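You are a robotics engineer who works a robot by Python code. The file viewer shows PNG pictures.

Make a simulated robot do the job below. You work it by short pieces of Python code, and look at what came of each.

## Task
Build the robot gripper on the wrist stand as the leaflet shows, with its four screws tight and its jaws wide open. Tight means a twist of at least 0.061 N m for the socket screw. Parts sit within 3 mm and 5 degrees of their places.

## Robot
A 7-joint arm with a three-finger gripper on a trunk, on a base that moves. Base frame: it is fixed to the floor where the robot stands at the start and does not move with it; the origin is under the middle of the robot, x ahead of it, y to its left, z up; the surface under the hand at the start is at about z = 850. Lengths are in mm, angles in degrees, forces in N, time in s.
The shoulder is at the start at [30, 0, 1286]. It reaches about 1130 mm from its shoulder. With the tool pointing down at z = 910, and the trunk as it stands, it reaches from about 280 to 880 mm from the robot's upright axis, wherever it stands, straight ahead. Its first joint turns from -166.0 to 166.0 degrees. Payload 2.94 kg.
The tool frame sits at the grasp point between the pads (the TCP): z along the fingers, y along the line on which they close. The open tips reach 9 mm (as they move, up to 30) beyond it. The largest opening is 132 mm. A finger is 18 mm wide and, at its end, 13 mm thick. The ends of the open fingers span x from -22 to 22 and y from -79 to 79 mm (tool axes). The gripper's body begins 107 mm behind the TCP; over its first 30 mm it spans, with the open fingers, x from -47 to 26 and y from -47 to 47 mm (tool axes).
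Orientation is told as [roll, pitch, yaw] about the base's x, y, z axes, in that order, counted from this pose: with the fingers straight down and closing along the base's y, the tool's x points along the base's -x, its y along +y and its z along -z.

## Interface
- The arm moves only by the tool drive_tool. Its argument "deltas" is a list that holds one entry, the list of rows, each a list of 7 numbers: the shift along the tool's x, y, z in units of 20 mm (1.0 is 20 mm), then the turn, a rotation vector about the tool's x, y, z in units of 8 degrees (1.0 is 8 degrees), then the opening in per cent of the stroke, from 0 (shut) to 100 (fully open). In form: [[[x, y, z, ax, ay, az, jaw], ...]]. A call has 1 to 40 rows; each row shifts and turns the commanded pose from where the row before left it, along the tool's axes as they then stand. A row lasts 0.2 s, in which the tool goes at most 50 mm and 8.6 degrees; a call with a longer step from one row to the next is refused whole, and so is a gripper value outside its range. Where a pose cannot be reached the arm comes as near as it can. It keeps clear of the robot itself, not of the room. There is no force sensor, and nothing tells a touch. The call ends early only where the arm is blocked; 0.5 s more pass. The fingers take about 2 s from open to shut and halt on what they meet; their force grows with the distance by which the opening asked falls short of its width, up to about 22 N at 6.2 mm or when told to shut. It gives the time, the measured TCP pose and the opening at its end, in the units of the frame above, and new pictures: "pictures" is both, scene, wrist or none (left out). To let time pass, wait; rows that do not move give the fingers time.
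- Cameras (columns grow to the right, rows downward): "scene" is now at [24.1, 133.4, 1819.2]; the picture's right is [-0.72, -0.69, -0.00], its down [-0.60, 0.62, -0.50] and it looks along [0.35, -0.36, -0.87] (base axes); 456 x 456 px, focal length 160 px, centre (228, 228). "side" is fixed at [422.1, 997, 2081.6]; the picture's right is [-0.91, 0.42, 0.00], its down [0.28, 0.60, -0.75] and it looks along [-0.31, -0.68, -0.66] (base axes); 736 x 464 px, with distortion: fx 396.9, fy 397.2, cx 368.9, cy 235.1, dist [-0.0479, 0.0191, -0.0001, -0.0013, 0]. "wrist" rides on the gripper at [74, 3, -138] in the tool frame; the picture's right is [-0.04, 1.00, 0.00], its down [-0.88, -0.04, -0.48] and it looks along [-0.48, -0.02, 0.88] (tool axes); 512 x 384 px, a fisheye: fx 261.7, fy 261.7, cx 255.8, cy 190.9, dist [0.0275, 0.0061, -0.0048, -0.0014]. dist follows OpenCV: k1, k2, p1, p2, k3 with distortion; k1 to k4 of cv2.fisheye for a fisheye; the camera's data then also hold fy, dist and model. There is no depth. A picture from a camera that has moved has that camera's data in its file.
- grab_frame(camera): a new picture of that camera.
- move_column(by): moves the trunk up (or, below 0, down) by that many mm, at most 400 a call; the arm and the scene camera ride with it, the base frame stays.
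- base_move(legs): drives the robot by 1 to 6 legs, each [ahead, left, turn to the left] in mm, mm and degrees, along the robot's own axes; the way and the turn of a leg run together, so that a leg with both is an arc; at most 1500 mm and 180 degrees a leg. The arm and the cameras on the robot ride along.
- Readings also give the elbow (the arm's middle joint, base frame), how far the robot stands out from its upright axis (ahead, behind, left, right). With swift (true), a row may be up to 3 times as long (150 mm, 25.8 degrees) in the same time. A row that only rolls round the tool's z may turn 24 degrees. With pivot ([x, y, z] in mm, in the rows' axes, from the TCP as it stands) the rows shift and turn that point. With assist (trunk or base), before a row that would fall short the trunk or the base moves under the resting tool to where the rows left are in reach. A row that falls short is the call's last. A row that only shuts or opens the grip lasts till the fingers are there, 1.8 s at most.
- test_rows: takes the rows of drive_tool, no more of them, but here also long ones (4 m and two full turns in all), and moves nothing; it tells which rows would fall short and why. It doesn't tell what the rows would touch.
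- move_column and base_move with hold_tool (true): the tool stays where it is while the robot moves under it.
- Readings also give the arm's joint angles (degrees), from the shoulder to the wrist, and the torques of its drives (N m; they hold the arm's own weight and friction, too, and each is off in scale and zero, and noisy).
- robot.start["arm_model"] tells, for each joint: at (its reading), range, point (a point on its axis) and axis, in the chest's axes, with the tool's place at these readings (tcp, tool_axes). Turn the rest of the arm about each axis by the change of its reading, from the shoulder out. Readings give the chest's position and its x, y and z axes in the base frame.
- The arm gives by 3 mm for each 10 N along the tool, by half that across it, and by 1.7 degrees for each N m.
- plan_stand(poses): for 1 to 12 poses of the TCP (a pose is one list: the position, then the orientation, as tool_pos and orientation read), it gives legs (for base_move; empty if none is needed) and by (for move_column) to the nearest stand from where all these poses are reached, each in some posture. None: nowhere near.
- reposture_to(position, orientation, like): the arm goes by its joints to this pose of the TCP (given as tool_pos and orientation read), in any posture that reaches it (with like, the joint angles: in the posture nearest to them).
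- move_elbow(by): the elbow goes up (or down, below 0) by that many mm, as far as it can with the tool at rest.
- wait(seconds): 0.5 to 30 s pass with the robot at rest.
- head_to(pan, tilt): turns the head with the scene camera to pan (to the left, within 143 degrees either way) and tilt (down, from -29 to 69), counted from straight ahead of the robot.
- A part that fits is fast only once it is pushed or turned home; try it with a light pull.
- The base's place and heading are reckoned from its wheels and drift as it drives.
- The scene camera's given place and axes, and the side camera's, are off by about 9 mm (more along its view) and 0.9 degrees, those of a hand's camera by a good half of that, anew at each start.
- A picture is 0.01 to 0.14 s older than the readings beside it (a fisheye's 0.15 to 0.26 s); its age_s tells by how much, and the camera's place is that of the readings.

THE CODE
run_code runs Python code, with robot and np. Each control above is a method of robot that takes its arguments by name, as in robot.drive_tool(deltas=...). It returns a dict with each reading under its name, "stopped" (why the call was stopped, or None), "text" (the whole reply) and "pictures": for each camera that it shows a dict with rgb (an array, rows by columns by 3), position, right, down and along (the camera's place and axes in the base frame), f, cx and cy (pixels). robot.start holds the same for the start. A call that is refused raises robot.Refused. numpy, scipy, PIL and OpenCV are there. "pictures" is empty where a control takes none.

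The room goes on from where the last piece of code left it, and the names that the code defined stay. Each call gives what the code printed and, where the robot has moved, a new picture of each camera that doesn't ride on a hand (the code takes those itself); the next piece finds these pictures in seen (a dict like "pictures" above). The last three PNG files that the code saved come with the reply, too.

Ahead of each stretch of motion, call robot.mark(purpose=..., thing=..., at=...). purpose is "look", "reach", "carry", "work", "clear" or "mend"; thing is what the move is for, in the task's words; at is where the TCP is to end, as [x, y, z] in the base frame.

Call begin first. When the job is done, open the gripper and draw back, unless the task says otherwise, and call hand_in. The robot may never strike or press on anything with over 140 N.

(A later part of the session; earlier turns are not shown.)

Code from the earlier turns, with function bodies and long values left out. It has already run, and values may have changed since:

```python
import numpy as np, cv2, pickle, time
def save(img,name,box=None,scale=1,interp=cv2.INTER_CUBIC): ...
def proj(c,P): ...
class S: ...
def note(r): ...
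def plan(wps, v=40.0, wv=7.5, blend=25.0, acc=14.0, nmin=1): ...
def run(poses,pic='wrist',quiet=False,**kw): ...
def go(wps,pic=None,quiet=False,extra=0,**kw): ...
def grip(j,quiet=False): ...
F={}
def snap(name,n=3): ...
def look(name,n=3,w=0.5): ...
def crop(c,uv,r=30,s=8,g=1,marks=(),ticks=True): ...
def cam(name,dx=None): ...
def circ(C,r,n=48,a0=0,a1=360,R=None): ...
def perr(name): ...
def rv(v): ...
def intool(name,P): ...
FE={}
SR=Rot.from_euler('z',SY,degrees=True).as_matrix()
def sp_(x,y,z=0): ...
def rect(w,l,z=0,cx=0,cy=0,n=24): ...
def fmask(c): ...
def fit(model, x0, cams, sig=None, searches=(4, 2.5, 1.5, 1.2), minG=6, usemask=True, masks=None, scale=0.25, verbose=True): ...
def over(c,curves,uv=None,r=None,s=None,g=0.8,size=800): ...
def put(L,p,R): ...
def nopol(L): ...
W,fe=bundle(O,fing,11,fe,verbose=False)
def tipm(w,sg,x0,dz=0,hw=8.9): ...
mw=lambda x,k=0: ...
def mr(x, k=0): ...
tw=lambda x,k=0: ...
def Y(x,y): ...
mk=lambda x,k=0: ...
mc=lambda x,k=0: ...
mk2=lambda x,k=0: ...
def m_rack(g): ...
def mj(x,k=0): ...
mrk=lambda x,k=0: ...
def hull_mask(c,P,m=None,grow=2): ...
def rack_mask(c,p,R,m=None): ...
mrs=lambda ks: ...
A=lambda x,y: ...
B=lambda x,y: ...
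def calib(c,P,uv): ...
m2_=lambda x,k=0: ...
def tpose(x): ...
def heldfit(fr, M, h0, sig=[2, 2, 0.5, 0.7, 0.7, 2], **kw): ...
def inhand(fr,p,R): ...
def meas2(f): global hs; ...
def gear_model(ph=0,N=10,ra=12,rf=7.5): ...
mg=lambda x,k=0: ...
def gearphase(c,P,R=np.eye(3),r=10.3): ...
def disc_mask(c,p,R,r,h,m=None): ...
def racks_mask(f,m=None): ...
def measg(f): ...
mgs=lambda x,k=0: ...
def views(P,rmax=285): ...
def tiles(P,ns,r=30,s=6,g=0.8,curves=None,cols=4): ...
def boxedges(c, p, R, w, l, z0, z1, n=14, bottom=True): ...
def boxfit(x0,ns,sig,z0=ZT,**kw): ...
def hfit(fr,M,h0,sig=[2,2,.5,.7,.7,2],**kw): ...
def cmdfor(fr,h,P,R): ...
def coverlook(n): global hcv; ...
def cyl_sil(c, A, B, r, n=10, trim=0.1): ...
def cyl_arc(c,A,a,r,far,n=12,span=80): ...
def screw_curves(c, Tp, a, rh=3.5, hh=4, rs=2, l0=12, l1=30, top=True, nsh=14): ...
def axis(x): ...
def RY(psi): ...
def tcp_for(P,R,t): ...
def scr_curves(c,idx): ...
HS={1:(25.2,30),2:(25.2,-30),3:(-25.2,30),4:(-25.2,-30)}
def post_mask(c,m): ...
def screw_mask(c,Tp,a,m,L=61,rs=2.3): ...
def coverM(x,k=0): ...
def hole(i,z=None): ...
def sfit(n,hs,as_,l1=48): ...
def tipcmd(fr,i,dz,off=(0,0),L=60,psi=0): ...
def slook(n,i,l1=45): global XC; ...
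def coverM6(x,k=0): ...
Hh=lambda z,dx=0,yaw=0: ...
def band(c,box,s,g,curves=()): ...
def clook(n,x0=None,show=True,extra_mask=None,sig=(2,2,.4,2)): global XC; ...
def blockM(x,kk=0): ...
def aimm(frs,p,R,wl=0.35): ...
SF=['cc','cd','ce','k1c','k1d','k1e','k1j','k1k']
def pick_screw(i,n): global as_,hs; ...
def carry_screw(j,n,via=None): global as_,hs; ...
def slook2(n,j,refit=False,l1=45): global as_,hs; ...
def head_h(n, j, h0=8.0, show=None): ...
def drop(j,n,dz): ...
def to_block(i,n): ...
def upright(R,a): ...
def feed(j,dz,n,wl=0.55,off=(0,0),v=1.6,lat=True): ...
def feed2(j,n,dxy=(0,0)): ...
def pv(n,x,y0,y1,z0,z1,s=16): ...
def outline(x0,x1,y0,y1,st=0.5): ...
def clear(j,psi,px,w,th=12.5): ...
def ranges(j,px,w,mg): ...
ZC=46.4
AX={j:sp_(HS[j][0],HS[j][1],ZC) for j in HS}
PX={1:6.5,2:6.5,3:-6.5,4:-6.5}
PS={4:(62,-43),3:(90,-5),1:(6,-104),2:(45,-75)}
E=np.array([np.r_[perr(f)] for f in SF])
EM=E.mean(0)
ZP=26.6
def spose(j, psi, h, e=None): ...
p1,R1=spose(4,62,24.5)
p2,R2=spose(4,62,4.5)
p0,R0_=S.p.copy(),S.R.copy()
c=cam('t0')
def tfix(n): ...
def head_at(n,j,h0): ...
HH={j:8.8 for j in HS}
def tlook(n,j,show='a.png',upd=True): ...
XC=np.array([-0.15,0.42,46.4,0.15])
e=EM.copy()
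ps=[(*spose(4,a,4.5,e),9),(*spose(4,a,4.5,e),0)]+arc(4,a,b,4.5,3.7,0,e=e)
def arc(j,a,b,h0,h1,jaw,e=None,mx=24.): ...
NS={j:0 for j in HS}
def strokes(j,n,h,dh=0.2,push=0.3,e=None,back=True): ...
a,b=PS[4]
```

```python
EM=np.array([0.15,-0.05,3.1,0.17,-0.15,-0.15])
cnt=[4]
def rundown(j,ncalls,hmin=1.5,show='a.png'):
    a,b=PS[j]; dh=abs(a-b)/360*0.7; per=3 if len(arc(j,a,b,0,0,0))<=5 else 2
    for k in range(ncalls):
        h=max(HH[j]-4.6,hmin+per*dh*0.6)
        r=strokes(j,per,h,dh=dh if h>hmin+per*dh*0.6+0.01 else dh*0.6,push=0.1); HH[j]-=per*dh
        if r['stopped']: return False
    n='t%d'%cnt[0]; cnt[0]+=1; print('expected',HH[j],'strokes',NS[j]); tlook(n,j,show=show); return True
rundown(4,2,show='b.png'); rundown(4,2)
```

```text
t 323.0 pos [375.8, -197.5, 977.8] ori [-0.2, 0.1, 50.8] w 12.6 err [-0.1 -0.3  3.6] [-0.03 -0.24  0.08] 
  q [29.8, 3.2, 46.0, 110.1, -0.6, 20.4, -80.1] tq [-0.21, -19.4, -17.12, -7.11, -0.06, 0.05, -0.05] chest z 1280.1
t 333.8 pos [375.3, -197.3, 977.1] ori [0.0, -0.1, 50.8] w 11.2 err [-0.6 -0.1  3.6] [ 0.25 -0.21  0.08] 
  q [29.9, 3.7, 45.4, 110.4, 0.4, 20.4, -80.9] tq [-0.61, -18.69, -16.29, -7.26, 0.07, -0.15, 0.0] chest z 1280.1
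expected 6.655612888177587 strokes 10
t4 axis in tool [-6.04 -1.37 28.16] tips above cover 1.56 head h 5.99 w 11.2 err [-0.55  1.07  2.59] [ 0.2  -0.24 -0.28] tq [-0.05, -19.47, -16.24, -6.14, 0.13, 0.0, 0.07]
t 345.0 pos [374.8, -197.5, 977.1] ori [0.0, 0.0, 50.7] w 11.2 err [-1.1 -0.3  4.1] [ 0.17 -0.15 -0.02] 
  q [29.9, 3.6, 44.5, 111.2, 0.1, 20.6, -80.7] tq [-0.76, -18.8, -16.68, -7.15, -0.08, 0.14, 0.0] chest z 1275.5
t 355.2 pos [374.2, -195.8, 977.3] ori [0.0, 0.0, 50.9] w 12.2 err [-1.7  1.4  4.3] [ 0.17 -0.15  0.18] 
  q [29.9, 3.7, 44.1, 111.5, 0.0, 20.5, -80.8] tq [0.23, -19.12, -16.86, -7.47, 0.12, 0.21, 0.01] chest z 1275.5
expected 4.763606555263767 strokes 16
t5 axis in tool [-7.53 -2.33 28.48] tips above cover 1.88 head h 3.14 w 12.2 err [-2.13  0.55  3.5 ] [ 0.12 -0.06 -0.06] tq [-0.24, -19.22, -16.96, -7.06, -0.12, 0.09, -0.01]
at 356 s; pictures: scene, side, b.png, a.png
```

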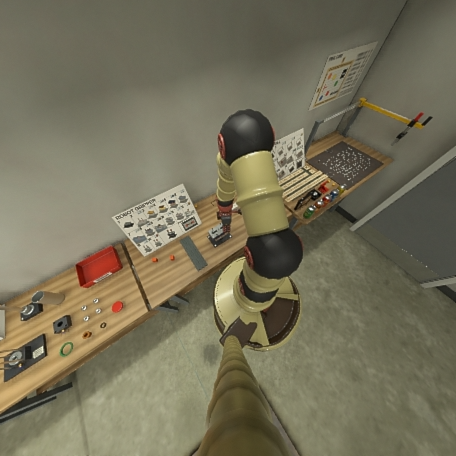

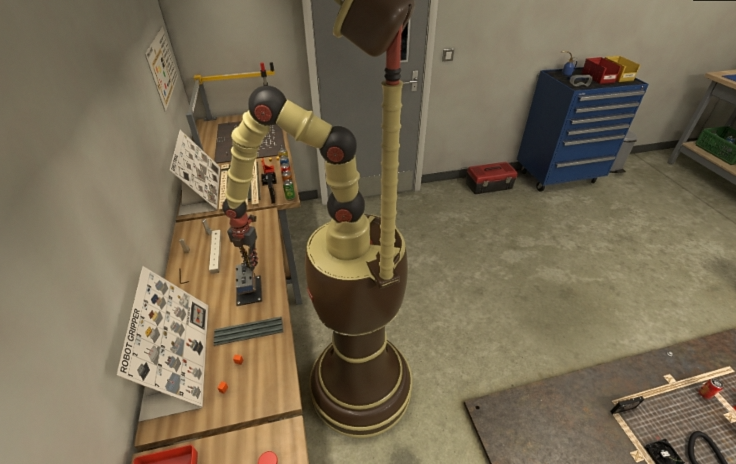

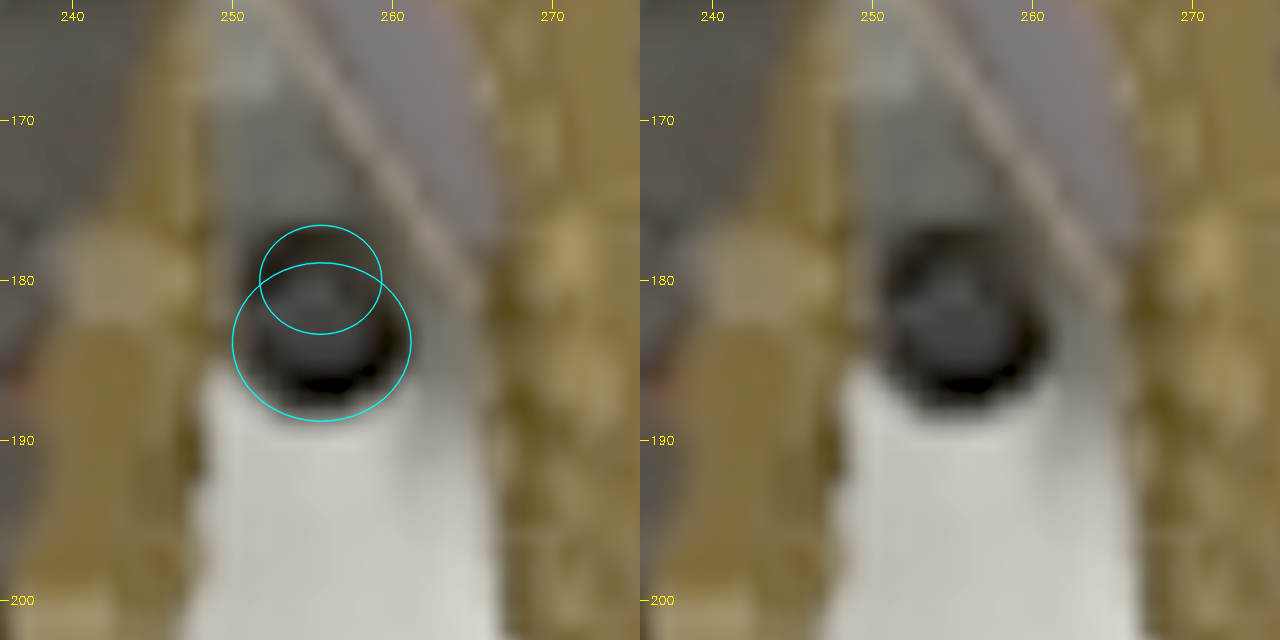

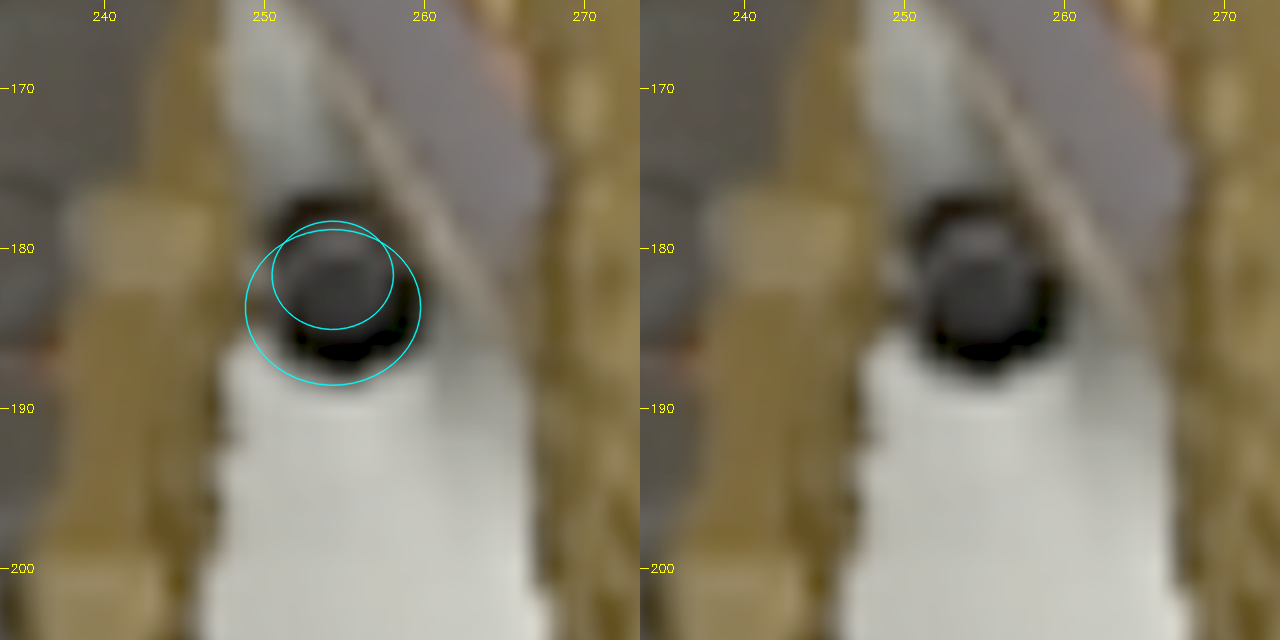

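```python
def headarc(c,j,h,span=75): return cyl_arc(c,AX[j]+[0,0,h],axis([0,0]),3.84,True,14,span)
def tfix2(n,j,H=None,show=None,verbose=True):
    # joint fit: camera correction, cover pose, height of head j
    H=H or HH; F[n]['dx']=np.zeros(6); c=cam(n); m=post_mask(c,fmask(c)); mh=m.copy()
    for k in HS: m=hull_mask(c,np.vstack([circ(AX[k]+[0,0,z],4.5,12) for z in(0,H[k]+0.7)]),m)
    body=hull_mask(c,np.vstack([np.vstack(put(rect(63,123),sp_(0,0,z),SR)) for z in(ZC,3)]),m.copy())
    def vis(q,mm):
        uv=np.round(proj(c,q)).astype(int); ok=(uv[:,0]>3)&(uv[:,0]<508)&(uv[:,1]>3)&(uv[:,1]<380); ok[ok]=mm[uv[ok,1],uv[ok,0]]==0; return ok
    def runs(q,mm):
        ok=vis(q,mm); out=[]; s=None
        for i,o in enumerate(list(ok)+[False]):
            if o and s is None: s=i
            if not o and s is not None:
                if i-s>=3: out.append(slice(s,i))
                s=None
        return out
    fixed=[]
    for b in('b1','b2','b3','b4'):
        q=circ(W[b],FE[b][0],24)
        if vis(q,body).all(): fixed.append(q)
    cvs=[(i,s) for i,q in enumerate(nopol(coverM(XC))) for s in runs(q,m)]
    oth=[(k,s) for k in HS if k!=j for s in runs(headarc(c,k,H[k]),mh)]
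    def M(x,kk):
        cv=nopol(coverM([x[6],x[7],46.4,x[8]]))
        L=fixed+[cv[i][s] for i,s in cvs]+[headarc(c,k,H[k])[s] for k,s in oth]
        L.append(cyl_arc(c,AX[j]+[0,0,x[9]]+c['R']@np.array([0,x[10],0]),axis([0,0]),3.84,True,14,50))
        return [(q-c['P']-x[:3])@rv(x[3:6])+c['P'] for q in L]
    x=fit(M,[0]*6+[XC[0],XC[1],XC[3],H[j],0],[c],sig=[.5,.5,.35,.05,.05,.05,.5,.5,.5,5,.3],usemask=False,searches=(2.5,1.5,1.2),minG=4,verbose=False)
    if show: save(over(c,M(x,0),size=1100),show)
    F[n]['dx']=x[:6].copy()
    if verbose: print(n,'dx',x[:6],'cover',x[6:9],'head %.2f dy %.2f'%(x[9],x[10]),'nb',len(fixed),'others',[k for k,s in oth],'axis in tool',intool(n,AX[j]),'err',perr(n)[0])
    return x
for n,h in(('t0',8.7),('t2',8.5),('t3',7.9),('t4',6.6),('t5',5.4)):
    x=tfix2(n,4,{1:8.7,2:8.7,3:8.7,4:h},show='a.png' if n=='t5' else None)
```

```text
t0 dx [ 0.11  0.08 -0.73 -0.02  0.02  0.  ] cover [-0.32  0.37 -0.11] head 8.46 dy -0.09 nb 1 others [] axis in tool [-6.64  0.85 31.3 ] err [ 0.91 -0.83  3.53]
t2 dx [-0.11 -0.29 -0.63 -0.03  0.02  0.  ] cover [-0.31  0.18  0.01] head 8.07 dy -0.18 nb 1 others [2] axis in tool [-7.   -0.26 30.03] err [-0.1  -0.27  2.79]
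t3 dx [ 0.38 -0.85 -0.23 -0.05 -0.03 -0.02] cover [-0.28  0.19  0.04] head 7.44 dy -0.31 nb 2 others [2] axis in tool [-6.81 -1.19 29.52] err [-0.85  0.28  2.83]
t4 dx [ 0.37  0.09 -0.41 -0.03 -0.02  0.02] cover [-0.21  0.15  0.02] head 5.50 dy -0.20 nb 1 others [2] axis in tool [-6.27 -1.29 28.08] err [-0.65  0.85  2.52]
t5 dx [ 0.32 -0.83 -0.3  -0.03  0.    0.  ] cover [0.73 0.82 0.27] head 4.54 dy -0.13 nb 1 others [2] axis in tool [-6.92 -1.77 28.76] err [-1.32  0.68  3.77]
at 356 s; pictures: a.png
```

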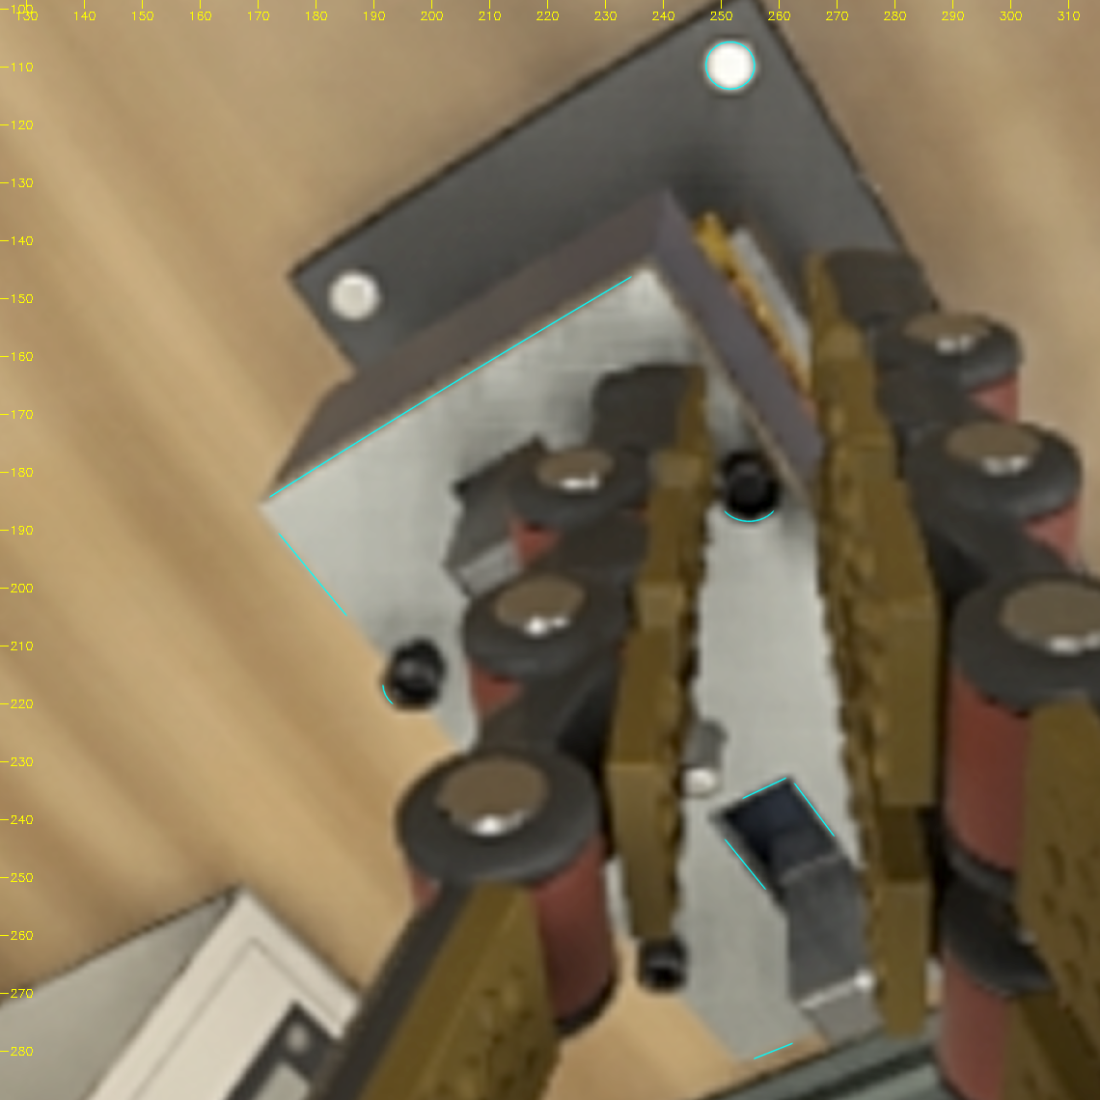

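```python
r=robot.grab_frame(camera='wrist'); print([k for k in r])
def tqs(n=40):
    T=[];t0=None
    for i in range(n):
        r=robot.grab_frame(camera='wrist'); T.append([r.get('clock',0)]+list(r['joint torques']))
    return np.array(T)
try:
    T0=tqs(30); print(T0[:3],T0[-1],T0.mean(0),T0.std(0))
except Exception as ex: print('ERR',ex)
```

```text
['stopped', 'text', 'taken', 'pictures']
ERR 'joint torques'
at 356 s; pictures: none, as the robot has not moved
```

```python
def tqs(n=20):
    T=[]
    for i in range(n):
        r=robot.wait(seconds=0.5); note(r); T.append([r['clock']]+list(r['joint torques']))
    return np.array(T)
T0=tqs(16); print('open',T0[:,7],T0.mean(0)[1:],T0.std(0)[1:])
eS=np.array([-0.6,0.5,3.2,0.17,-0.15,-0.1])
r=strokes(4,1,1.6,dh=0.1,push=0.0,e=eS,back=False)
T1=tqs(16); print('held',r['joint torques'][6],T1[:,7],T1.mean(0)[1:],'w',S.w)
snap('t6'); x=tfix2('t6',4,{1:8.7,2:8.7,3:8.7,4:4.5},show='a.png')
```

```text
open [ 0.08 -0.1  -0.14  0.01  0.07 -0.03 -0.07 -0.12 -0.01 -0.01  0.06 -0.01  0.04 -0.02  0.05  0.  ] [ -0.07 -19.55 -16.72  -6.69  -0.04   0.11  -0.01] [0.42 0.36 0.34 0.32 0.06 0.06 0.06]
t 366.3 pos [375.3, -187.0, 978.3] ori [-0.1, -0.1, -54.3] w 7.1 err [-2.   0.5  5.4] [ 0.03 -0.13  0.03] 
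  q [28.4, 3.2, 44.4, 111.9, -0.4, 20.3, 26.2] tq [0.08, -18.22, -15.8, -6.36, -0.05, 0.24, 0.05] chest z 1275.5
held 0.05 [ 0.07  0.1   0.    0.    0.04  0.02  0.03  0.03 -0.01 -0.08  0.   -0.06 -0.13  0.06 -0.05  0.02] [  0.16 -18.79 -16.45  -6.87  -0.06  -0.01   0.  ] w 7.1
t6 dx [ 0.36  0.17 -1.1   0.01 -0.06  0.03] cover [0.77 0.7  0.22] head 4.65 dy 0.06 nb 2 others [1, 3] axis in tool [-7.56 -0.19 29.3 ] err [-1.2   1.4   4.39]
at 374 s; pictures: scene, side, a.png
```

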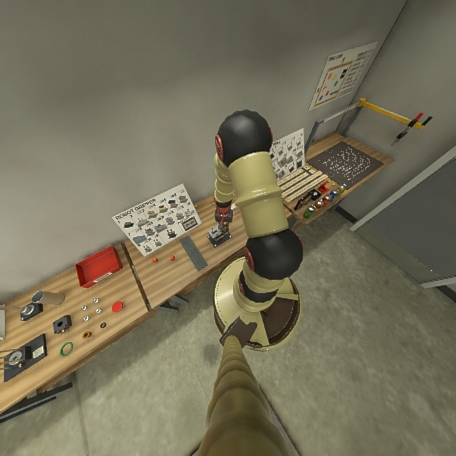

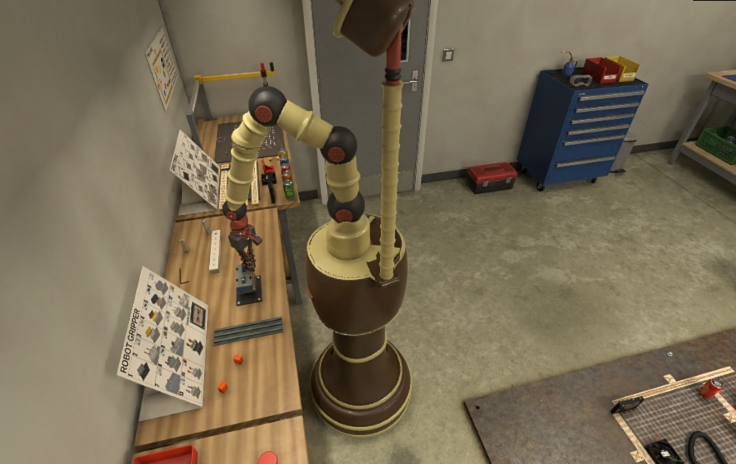

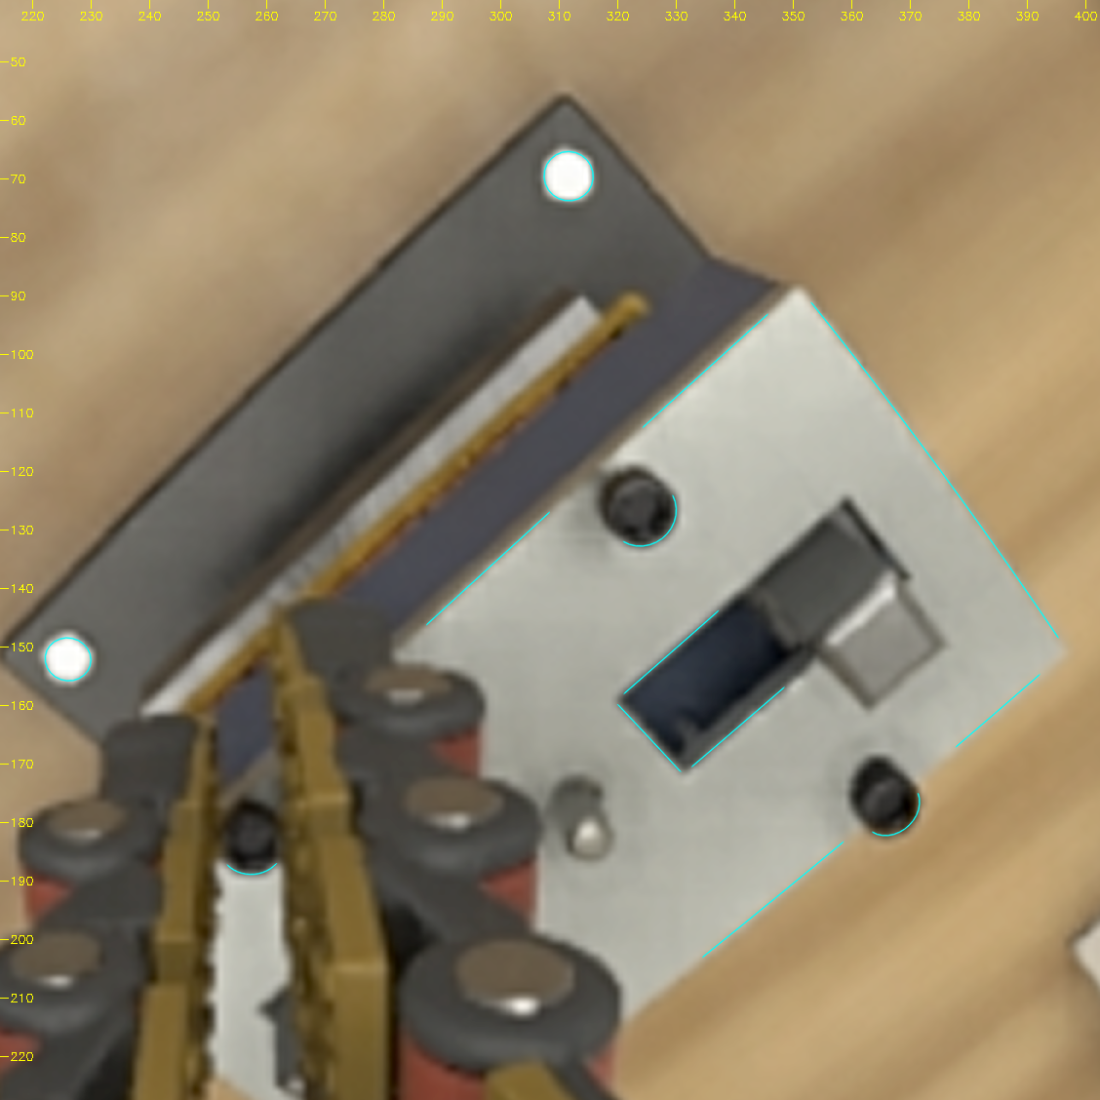

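```python
def more(j,n,h,e,hold=True,nq=10,dh=0.05):
    a,b=PS[j]
    if S.jaw==0: run([(S.p,S.R,9)]+arc(j,b,a,h,h,9,e),pic=None,swift=True,quiet=True)
    r=strokes(j,n,h,dh=dh,push=0.0,e=e,back=not hold)
    T=tqs(nq); print('strokes',NS[j],'q7',r['joint torques'][6],T[:,7],'mean',T.mean(0)[1:],'w',S.w)
    nme='t%d'%cnt[0]; cnt[0]+=1; snap(nme); return nme,T
cnt[0]=7
eS=np.array([-0.8,0.7,3.6,0.17,-0.15,-0.1])
n,T2=more(4,3,1.5,eS)
x=tfix2(n,4,{1:8.7,2:8.7,3:8.7,4:4.2},show='a.png')
```

```text
t 385.4 pos [374.6, -184.3, 977.4] ori [-0.3, 0.2, -54.4] w 7.6 err [-2.9  3.4  5.1] [ 0.16  0.21 -0.07] 
  q [28.4, 3.3, 44.3, 112.0, -0.2, 20.4, 26.2] tq [1.6, -20.57, -17.63, -7.46, -0.61, -0.29, 0.03] chest z 1276.1
strokes 20 q7 0.03 [ 0.07 -0.05  0.01  0.    0.1   0.11  0.03 -0.09  0.12  0.07] mean [  2.34 -19.88 -17.04  -7.09  -0.65  -0.06   0.04] w 7.1
t7 dx [ 1.03 -0.85 -0.27 -0.05 -0.04  0.03] cover [0.68 0.63 0.16] head 4.43 dy 0.07 nb 2 others [1, 3] axis in tool [-9.44 -0.3  28.78] err [-2.35  3.11  4.45]
at 391 s; pictures: scene, side, a.png
```

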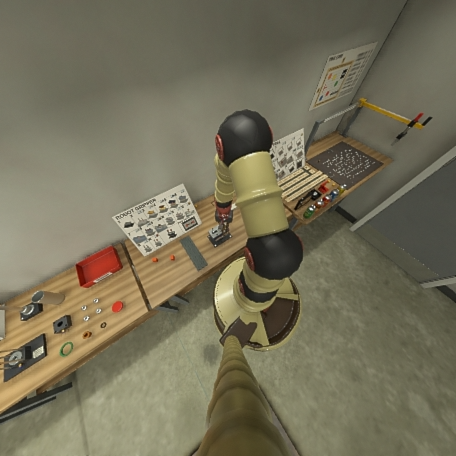

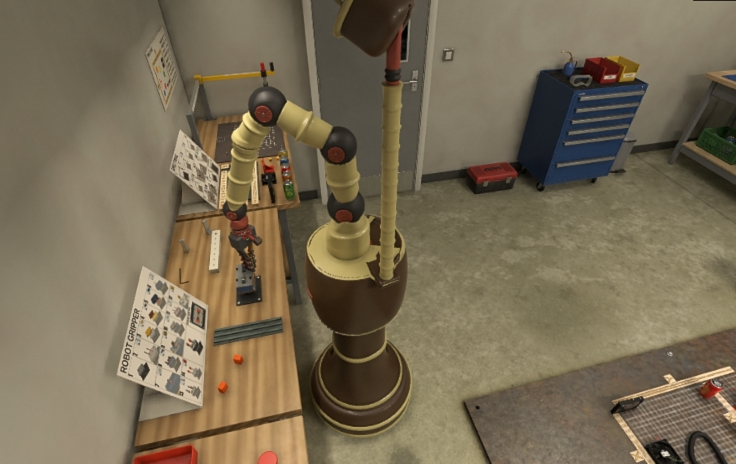

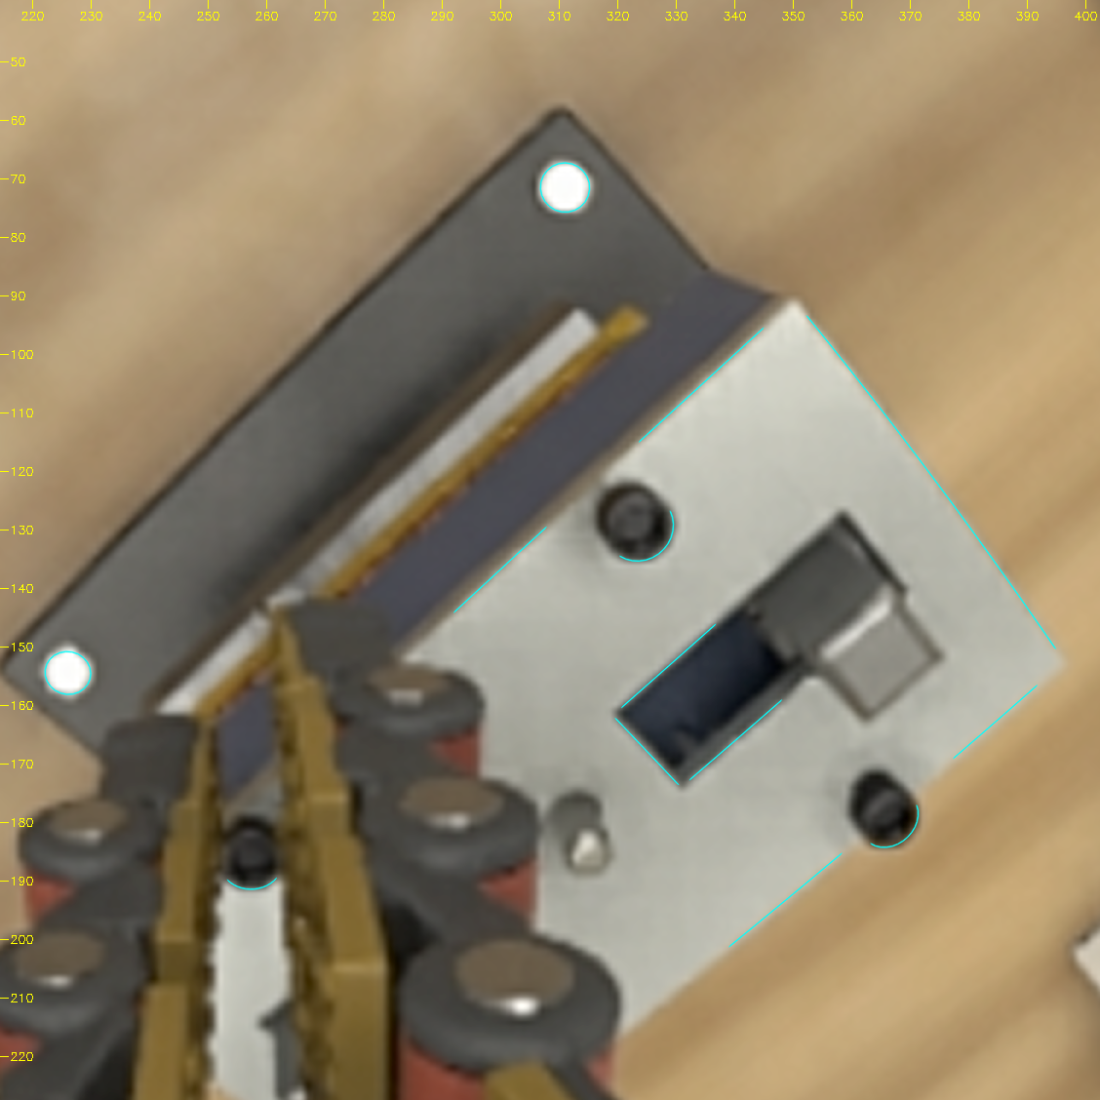

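```python
T2b=tqs(12); print('held at edge',T2b.mean(0)[1:])
eS=np.array([-0.9,0.9,4.0,0.17,-0.15,-0.1])
run([(S.p,S.R,9)]+arc(4,-43,0,1.4,1.4,9,eS),pic=None,swift=True,quiet=True)
Tb=tqs(16); print('open',Tb.mean(0)[1:]); snap('t8'); x=tfix2('t8',4,{1:8.7,2:8.7,3:8.7,4:4.2})
```

```text
held at edge [  2.05 -19.84 -17.38  -7.33  -0.64  -0.09   0.04]
open [  0.24 -18.7  -16.19  -6.43  -0.09   0.15  -0.01]
t8 dx [ 0.48  0.62 -0.17  0.02 -0.05 -0.05] cover [0.56 0.74 0.17] head 4.97 dy 0.05 nb 2 others [2, 3] axis in tool [-6.77 -0.7  28.38] err [-1.05  1.42  4.38]
at 406 s; pictures: scene, side
```

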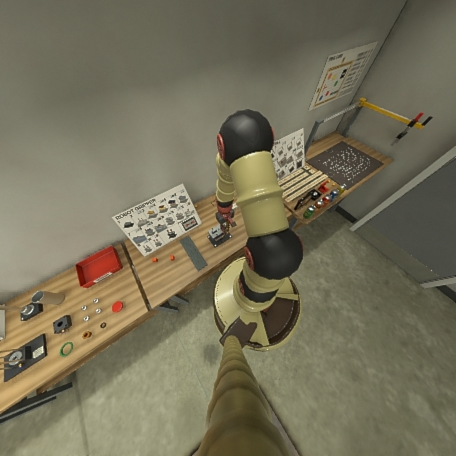

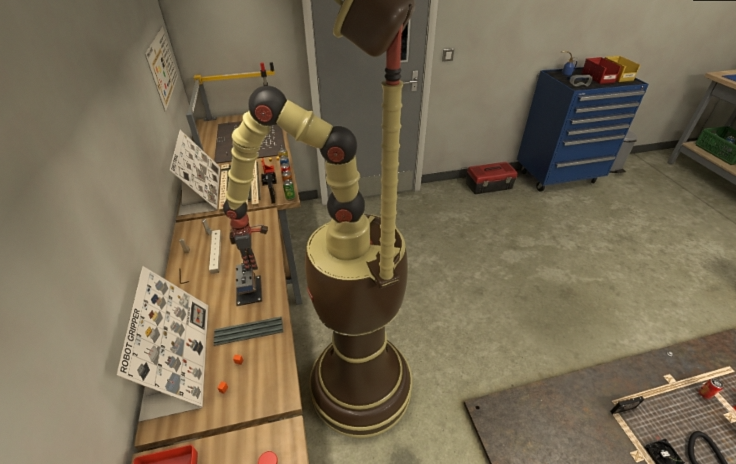

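```python
eS=np.array([-1.0,1.2,4.2,0.17,-0.15,-0.1])
ps=[(*spose(4,0,1.4,eS),9),(*spose(4,0,1.4,eS),0)]+[(*spose(4,p,1.4,eS),0) for p in(-5,-11,-17,-22,-25)]
r=run(ps,pic=None)
T3=tqs(30); print('q7',r['joint torques'][6],T3[:,7],'mean',T3.mean(0)[1:],'q7 mean %.3f'%T3[:,7].mean(),'w',S.w)
snap('t9'); x=tfix2('t9',4,{1:8.7,2:8.7,3:8.7,4:4.4},show='a.png')
```

```text
t 408.9 pos [373.8, -189.2, 975.9] ori [-0.1, -0.1, -36.3] w 7.8 err [-2.4  0.4  4.1] [ 0.03 -0.17  0.03] 
  q [28.7, 3.4, 44.4, 112.0, -0.2, 20.1, 7.9] tq [-0.63, -18.2, -16.44, -7.53, 0.32, -0.04, -0.11] chest z 1275.9
q7 -0.11 [-0.01 -0.05 -0.03 -0.15 -0.08  0.01  0.04  0.01  0.01 -0.15 -0.02  0.02  0.07 -0.14 -0.03 -0.03 -0.16  0.    0.    0.   -0.15  0.   -0.09 -0.04 -0.02 -0.04
 -0.02 -0.13 -0.07 -0.04] mean [ -0.39 -18.97 -16.69  -7.18   0.09  -0.28  -0.04] q7 mean -0.043 w 7.6
t9 dx [ 0.07  1.08  0.19 -0.    0.   -0.03] cover [0.48 0.78 0.21] head 4.37 dy 0.04 nb 2 others [1, 3] axis in tool [-7.23 -0.23 28.5 ] err [-1.57  1.75  4.68]
at 424 s; pictures: scene, side, a.png
```

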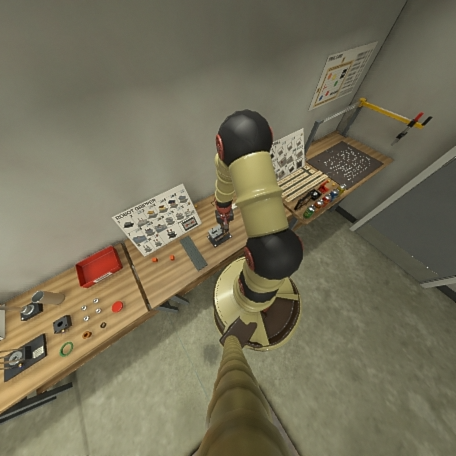

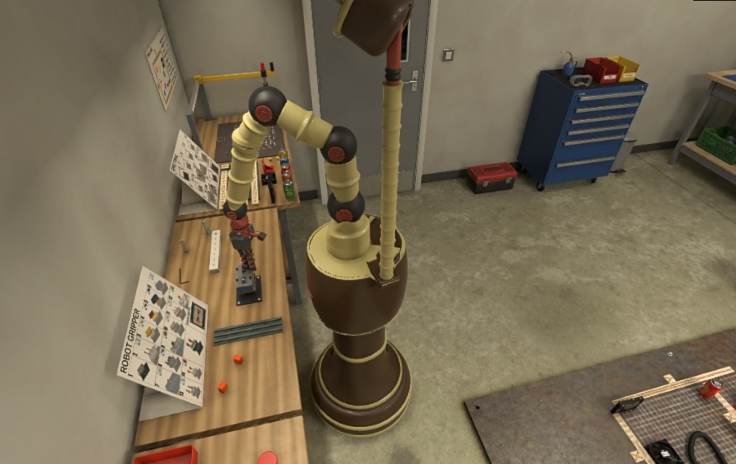

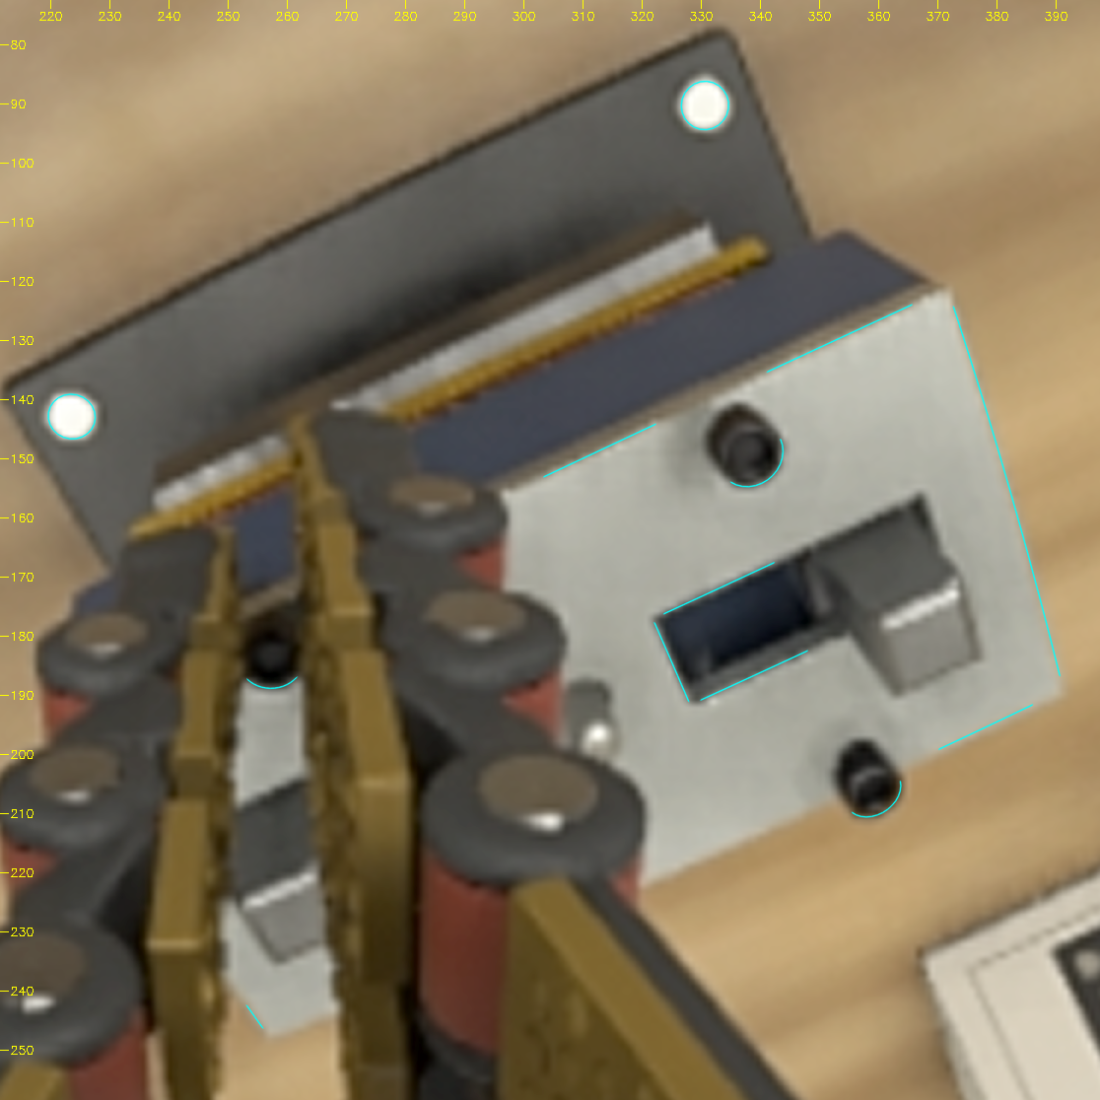

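```python
HH={1:8.5,2:8.5,3:8.5,4:4.4}; XC=np.array([0.55,0.72,46.4,0.19])
def hop(j0,psi0,j1,psi1,e0,e1,h1=10.5,jaw=10):
    pa,Ra=spose(j0,psi0,24,e0); pb,Rb=spose(j1,psi1,24,e1); pc,Rc=spose(j1,psi1,h1,e1)
    ps=[(S.p,S.R,9)] if S.jaw==0 else []
    ps+=plan([(pa+[0,0,3],Ra,9),(pb+[0,0,3],Rb,jaw),(pc,Rc,jaw)],v=22,acc=9,wv=8.3,blend=5)
    run(ps+[ps[-1]],pic=None)
def slookt(j,show='a.png',upd=False):
    global XC
    n='t%d'%cnt[0]; cnt[0]+=1; look(n); x=tfix2(n,j,show=show); XC=np.array([x[6],x[7],46.4,x[8]]); return n,x
cnt[0]=10
e1=np.array([-0.5,0.5,3.8,0.17,-0.15,-0.1])
robot.mark(purpose='work',thing='socket screw',at=[float(round(a)) for a in spose(1,0,4.3,np.zeros(6))[0]])
hop(4,-25,1,-6,eS,e1)
n,x=slookt(1)
```

```text
t 426.9 pos [446.8, -143.5, 987.8] ori [-0.1, 0.0, -17.5] w 13.6 err [-1.6  2.3  6.5] [ 0.07 -0.12 -0.17] 
  q [19.3, 7.3, 41.6, 106.1, 0.2, 24.8, -2.0] tq [0.51, -22.38, -17.55, -8.04, 0.0, -0.14, 0.09] chest z 1275.7
t10 dx [-0.12 -0.05 -0.17  0.03 -0.01 -0.01] cover [ 0.33  0.64 -0.02] head 8.89 dy -0.06 nb 2 others [2, 3, 4] axis in tool [ 5.05 -1.08 39.04] err [-1.62  1.76  5.74]
at 427 s; pictures: scene, side, a.png
```

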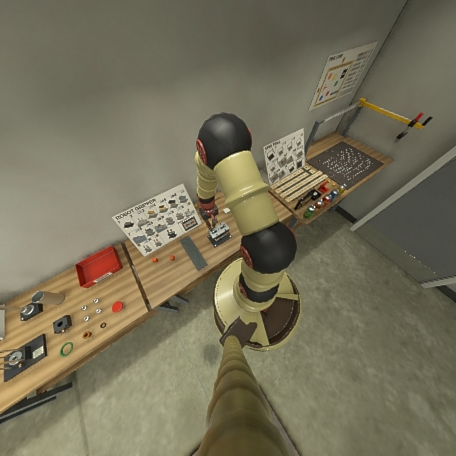

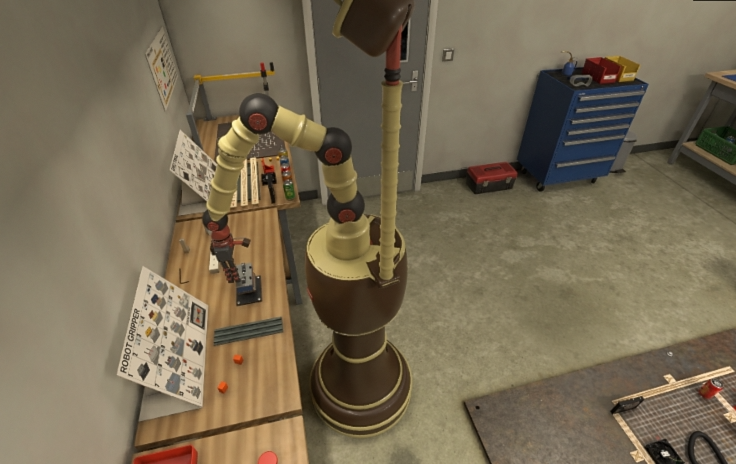

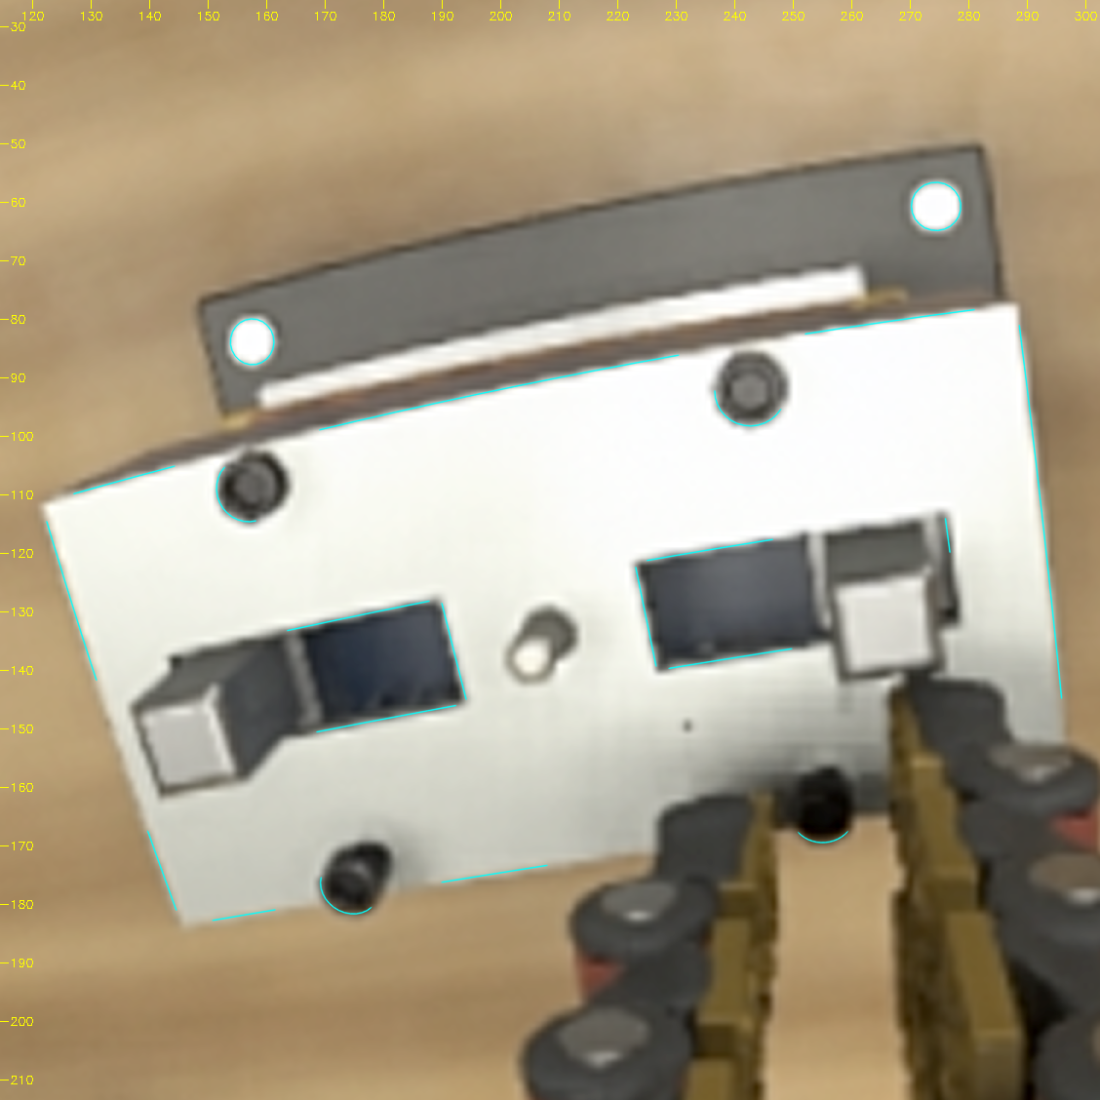

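```python
PS[1]=(4,-101)
eS=np.array([-1.5,1.6,5.3,0.12,-0.15,-0.12])
go([(*spose(1,0,7,eS),9),(*spose(1,4,4.3,eS),9)],v=5,acc=5,blend=1,quiet=True)
strokes(1,3,4.3,dh=0.2,push=0.3,e=eS); HH[1]=8.2
n,x=slookt(1)
```

```text
t 439.2 pos [448.1, -144.5, 978.4] ori [0.0, 0.1, -7.1] w 11.9 err [-1.5  1.3  5.4] [ 0.13 -0.05  0.21] 
  q [19.3, 8.0, 42.5, 105.2, 0.3, 24.2, -12.4] tq [0.35, -22.08, -17.85, -8.21, 0.05, -0.02, 0.06] chest z 1275.7
t11 dx [-0.24  0.33  0.39 -0.   -0.    0.02] cover [0.28 0.68 0.08] head 8.07 dy -0.12 nb 2 others [2, 3, 4] axis in tool [ 6.04 -0.19 30.81] err [-1.92  1.63  5.8 ]
at 440 s; pictures: scene, side, a.png
```

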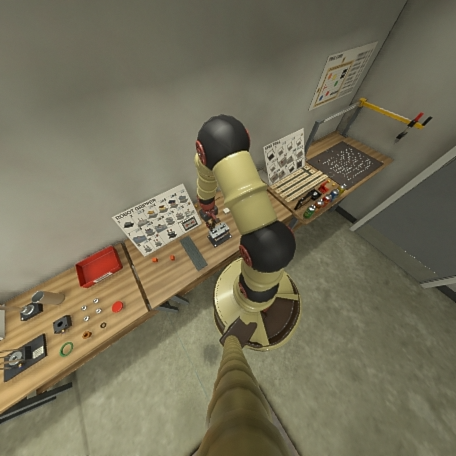

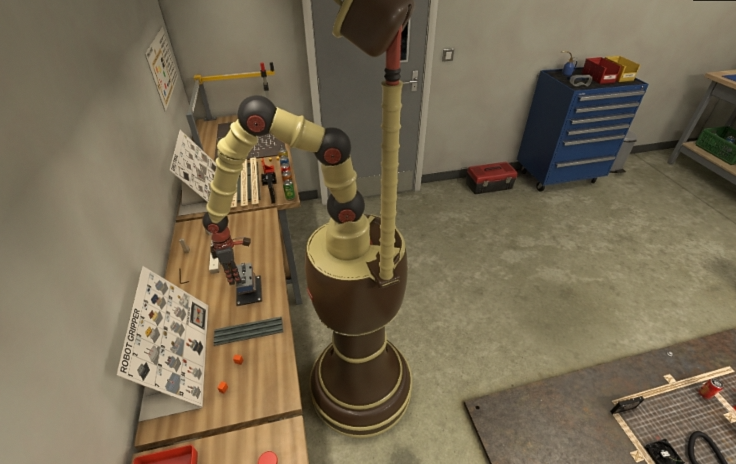

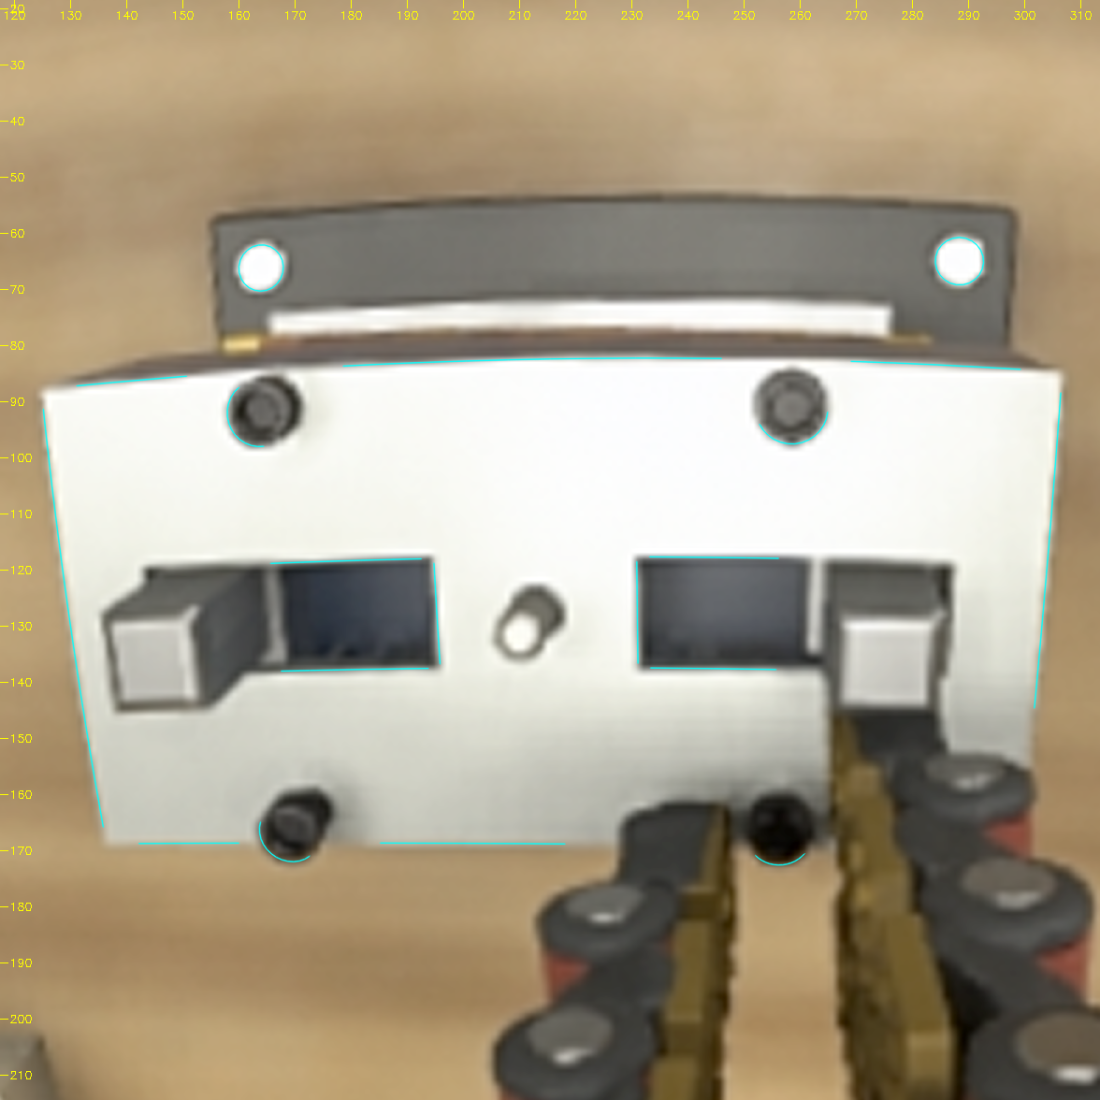

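```python
robot.mark(purpose='look',thing='socket screw',at=[448,-145,978])
Ta=tqs(4); p0=S.p.copy(); z0=intool(n,AX[1])[2]
grip(0,quiet=True)
go([(p0+[0,0,-9],None,0)],v=2.5,acc=2.5,extra=1)
Tb=tqs(4); n2,x=slookt(1,show=None); z1=intool(n2,AX[1])[2]
d=Tb.mean(0)-Ta.mean(0); print('dq',d[1:],'series q2',Tb[:,2])
print('force ~%.1f N'%(d[2]/(np.hypot(S.mp[0]-30,S.mp[1])/1000)),'hand sank %.2f'%(z0-z1),'w',S.w)
go([(p0,None,0)],v=4.5,acc=4.5)
grip(9)
```

```text
t 443.6 pos [448.6, -144.4, 976.7] ori [0.1, 0.2, -7.3] w 8.2 err [-1.   1.4 12.7] [0.24 0.04 0.01] 
  q [19.3, 8.7, 42.5, 104.6, 0.2, 24.3, -12.0] tq [-0.57, -14.24, -12.88, -6.36, -0.17, -0.99, 0.02] chest z 1275.7
t12 dx [-0.66 -0.19  0.49 -0.02 -0.02 -0.01] cover [ 0.31  0.65 -0.04] head 7.99 dy -0.07 nb 2 others [2, 3, 4] axis in tool [ 6.79  0.03 28.65] err [-1.11  1.33 12.62]
dq [-0.23  7.22  5.45  1.27  0.06 -1.27  0.04] series q2 [-14.14 -15.74 -14.95 -15.71]
force ~16.3 N hand sank 2.16 w 8.2
t 447.3 pos [448.5, -144.4, 976.7] ori [0.1, -0.1, -7.4] w 8.2 err [-1.1  1.4  3.7] [ 0.21 -0.26 -0.09] 
  q [19.4, 8.0, 42.6, 105.3, 0.5, 23.8, -12.4] tq [0.95, -26.86, -21.4, -8.25, -0.1, 0.57, 0.03] chest z 1276.0
t 449.3 pos [446.7, -144.8, 978.6] ori [0.1, 0.0, -7.4] w 12.0 err [-2.9  1.   5.6] [ 0.22 -0.16 -0.09] 
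  q [19.3, 8.1, 42.5, 105.2, 0.5, 24.1, -12.3] tq [0.04, -22.91, -18.59, -8.43, -0.17, -0.09, 0.06] chest z 1275.3
at 449 s; pictures: scene, side
```

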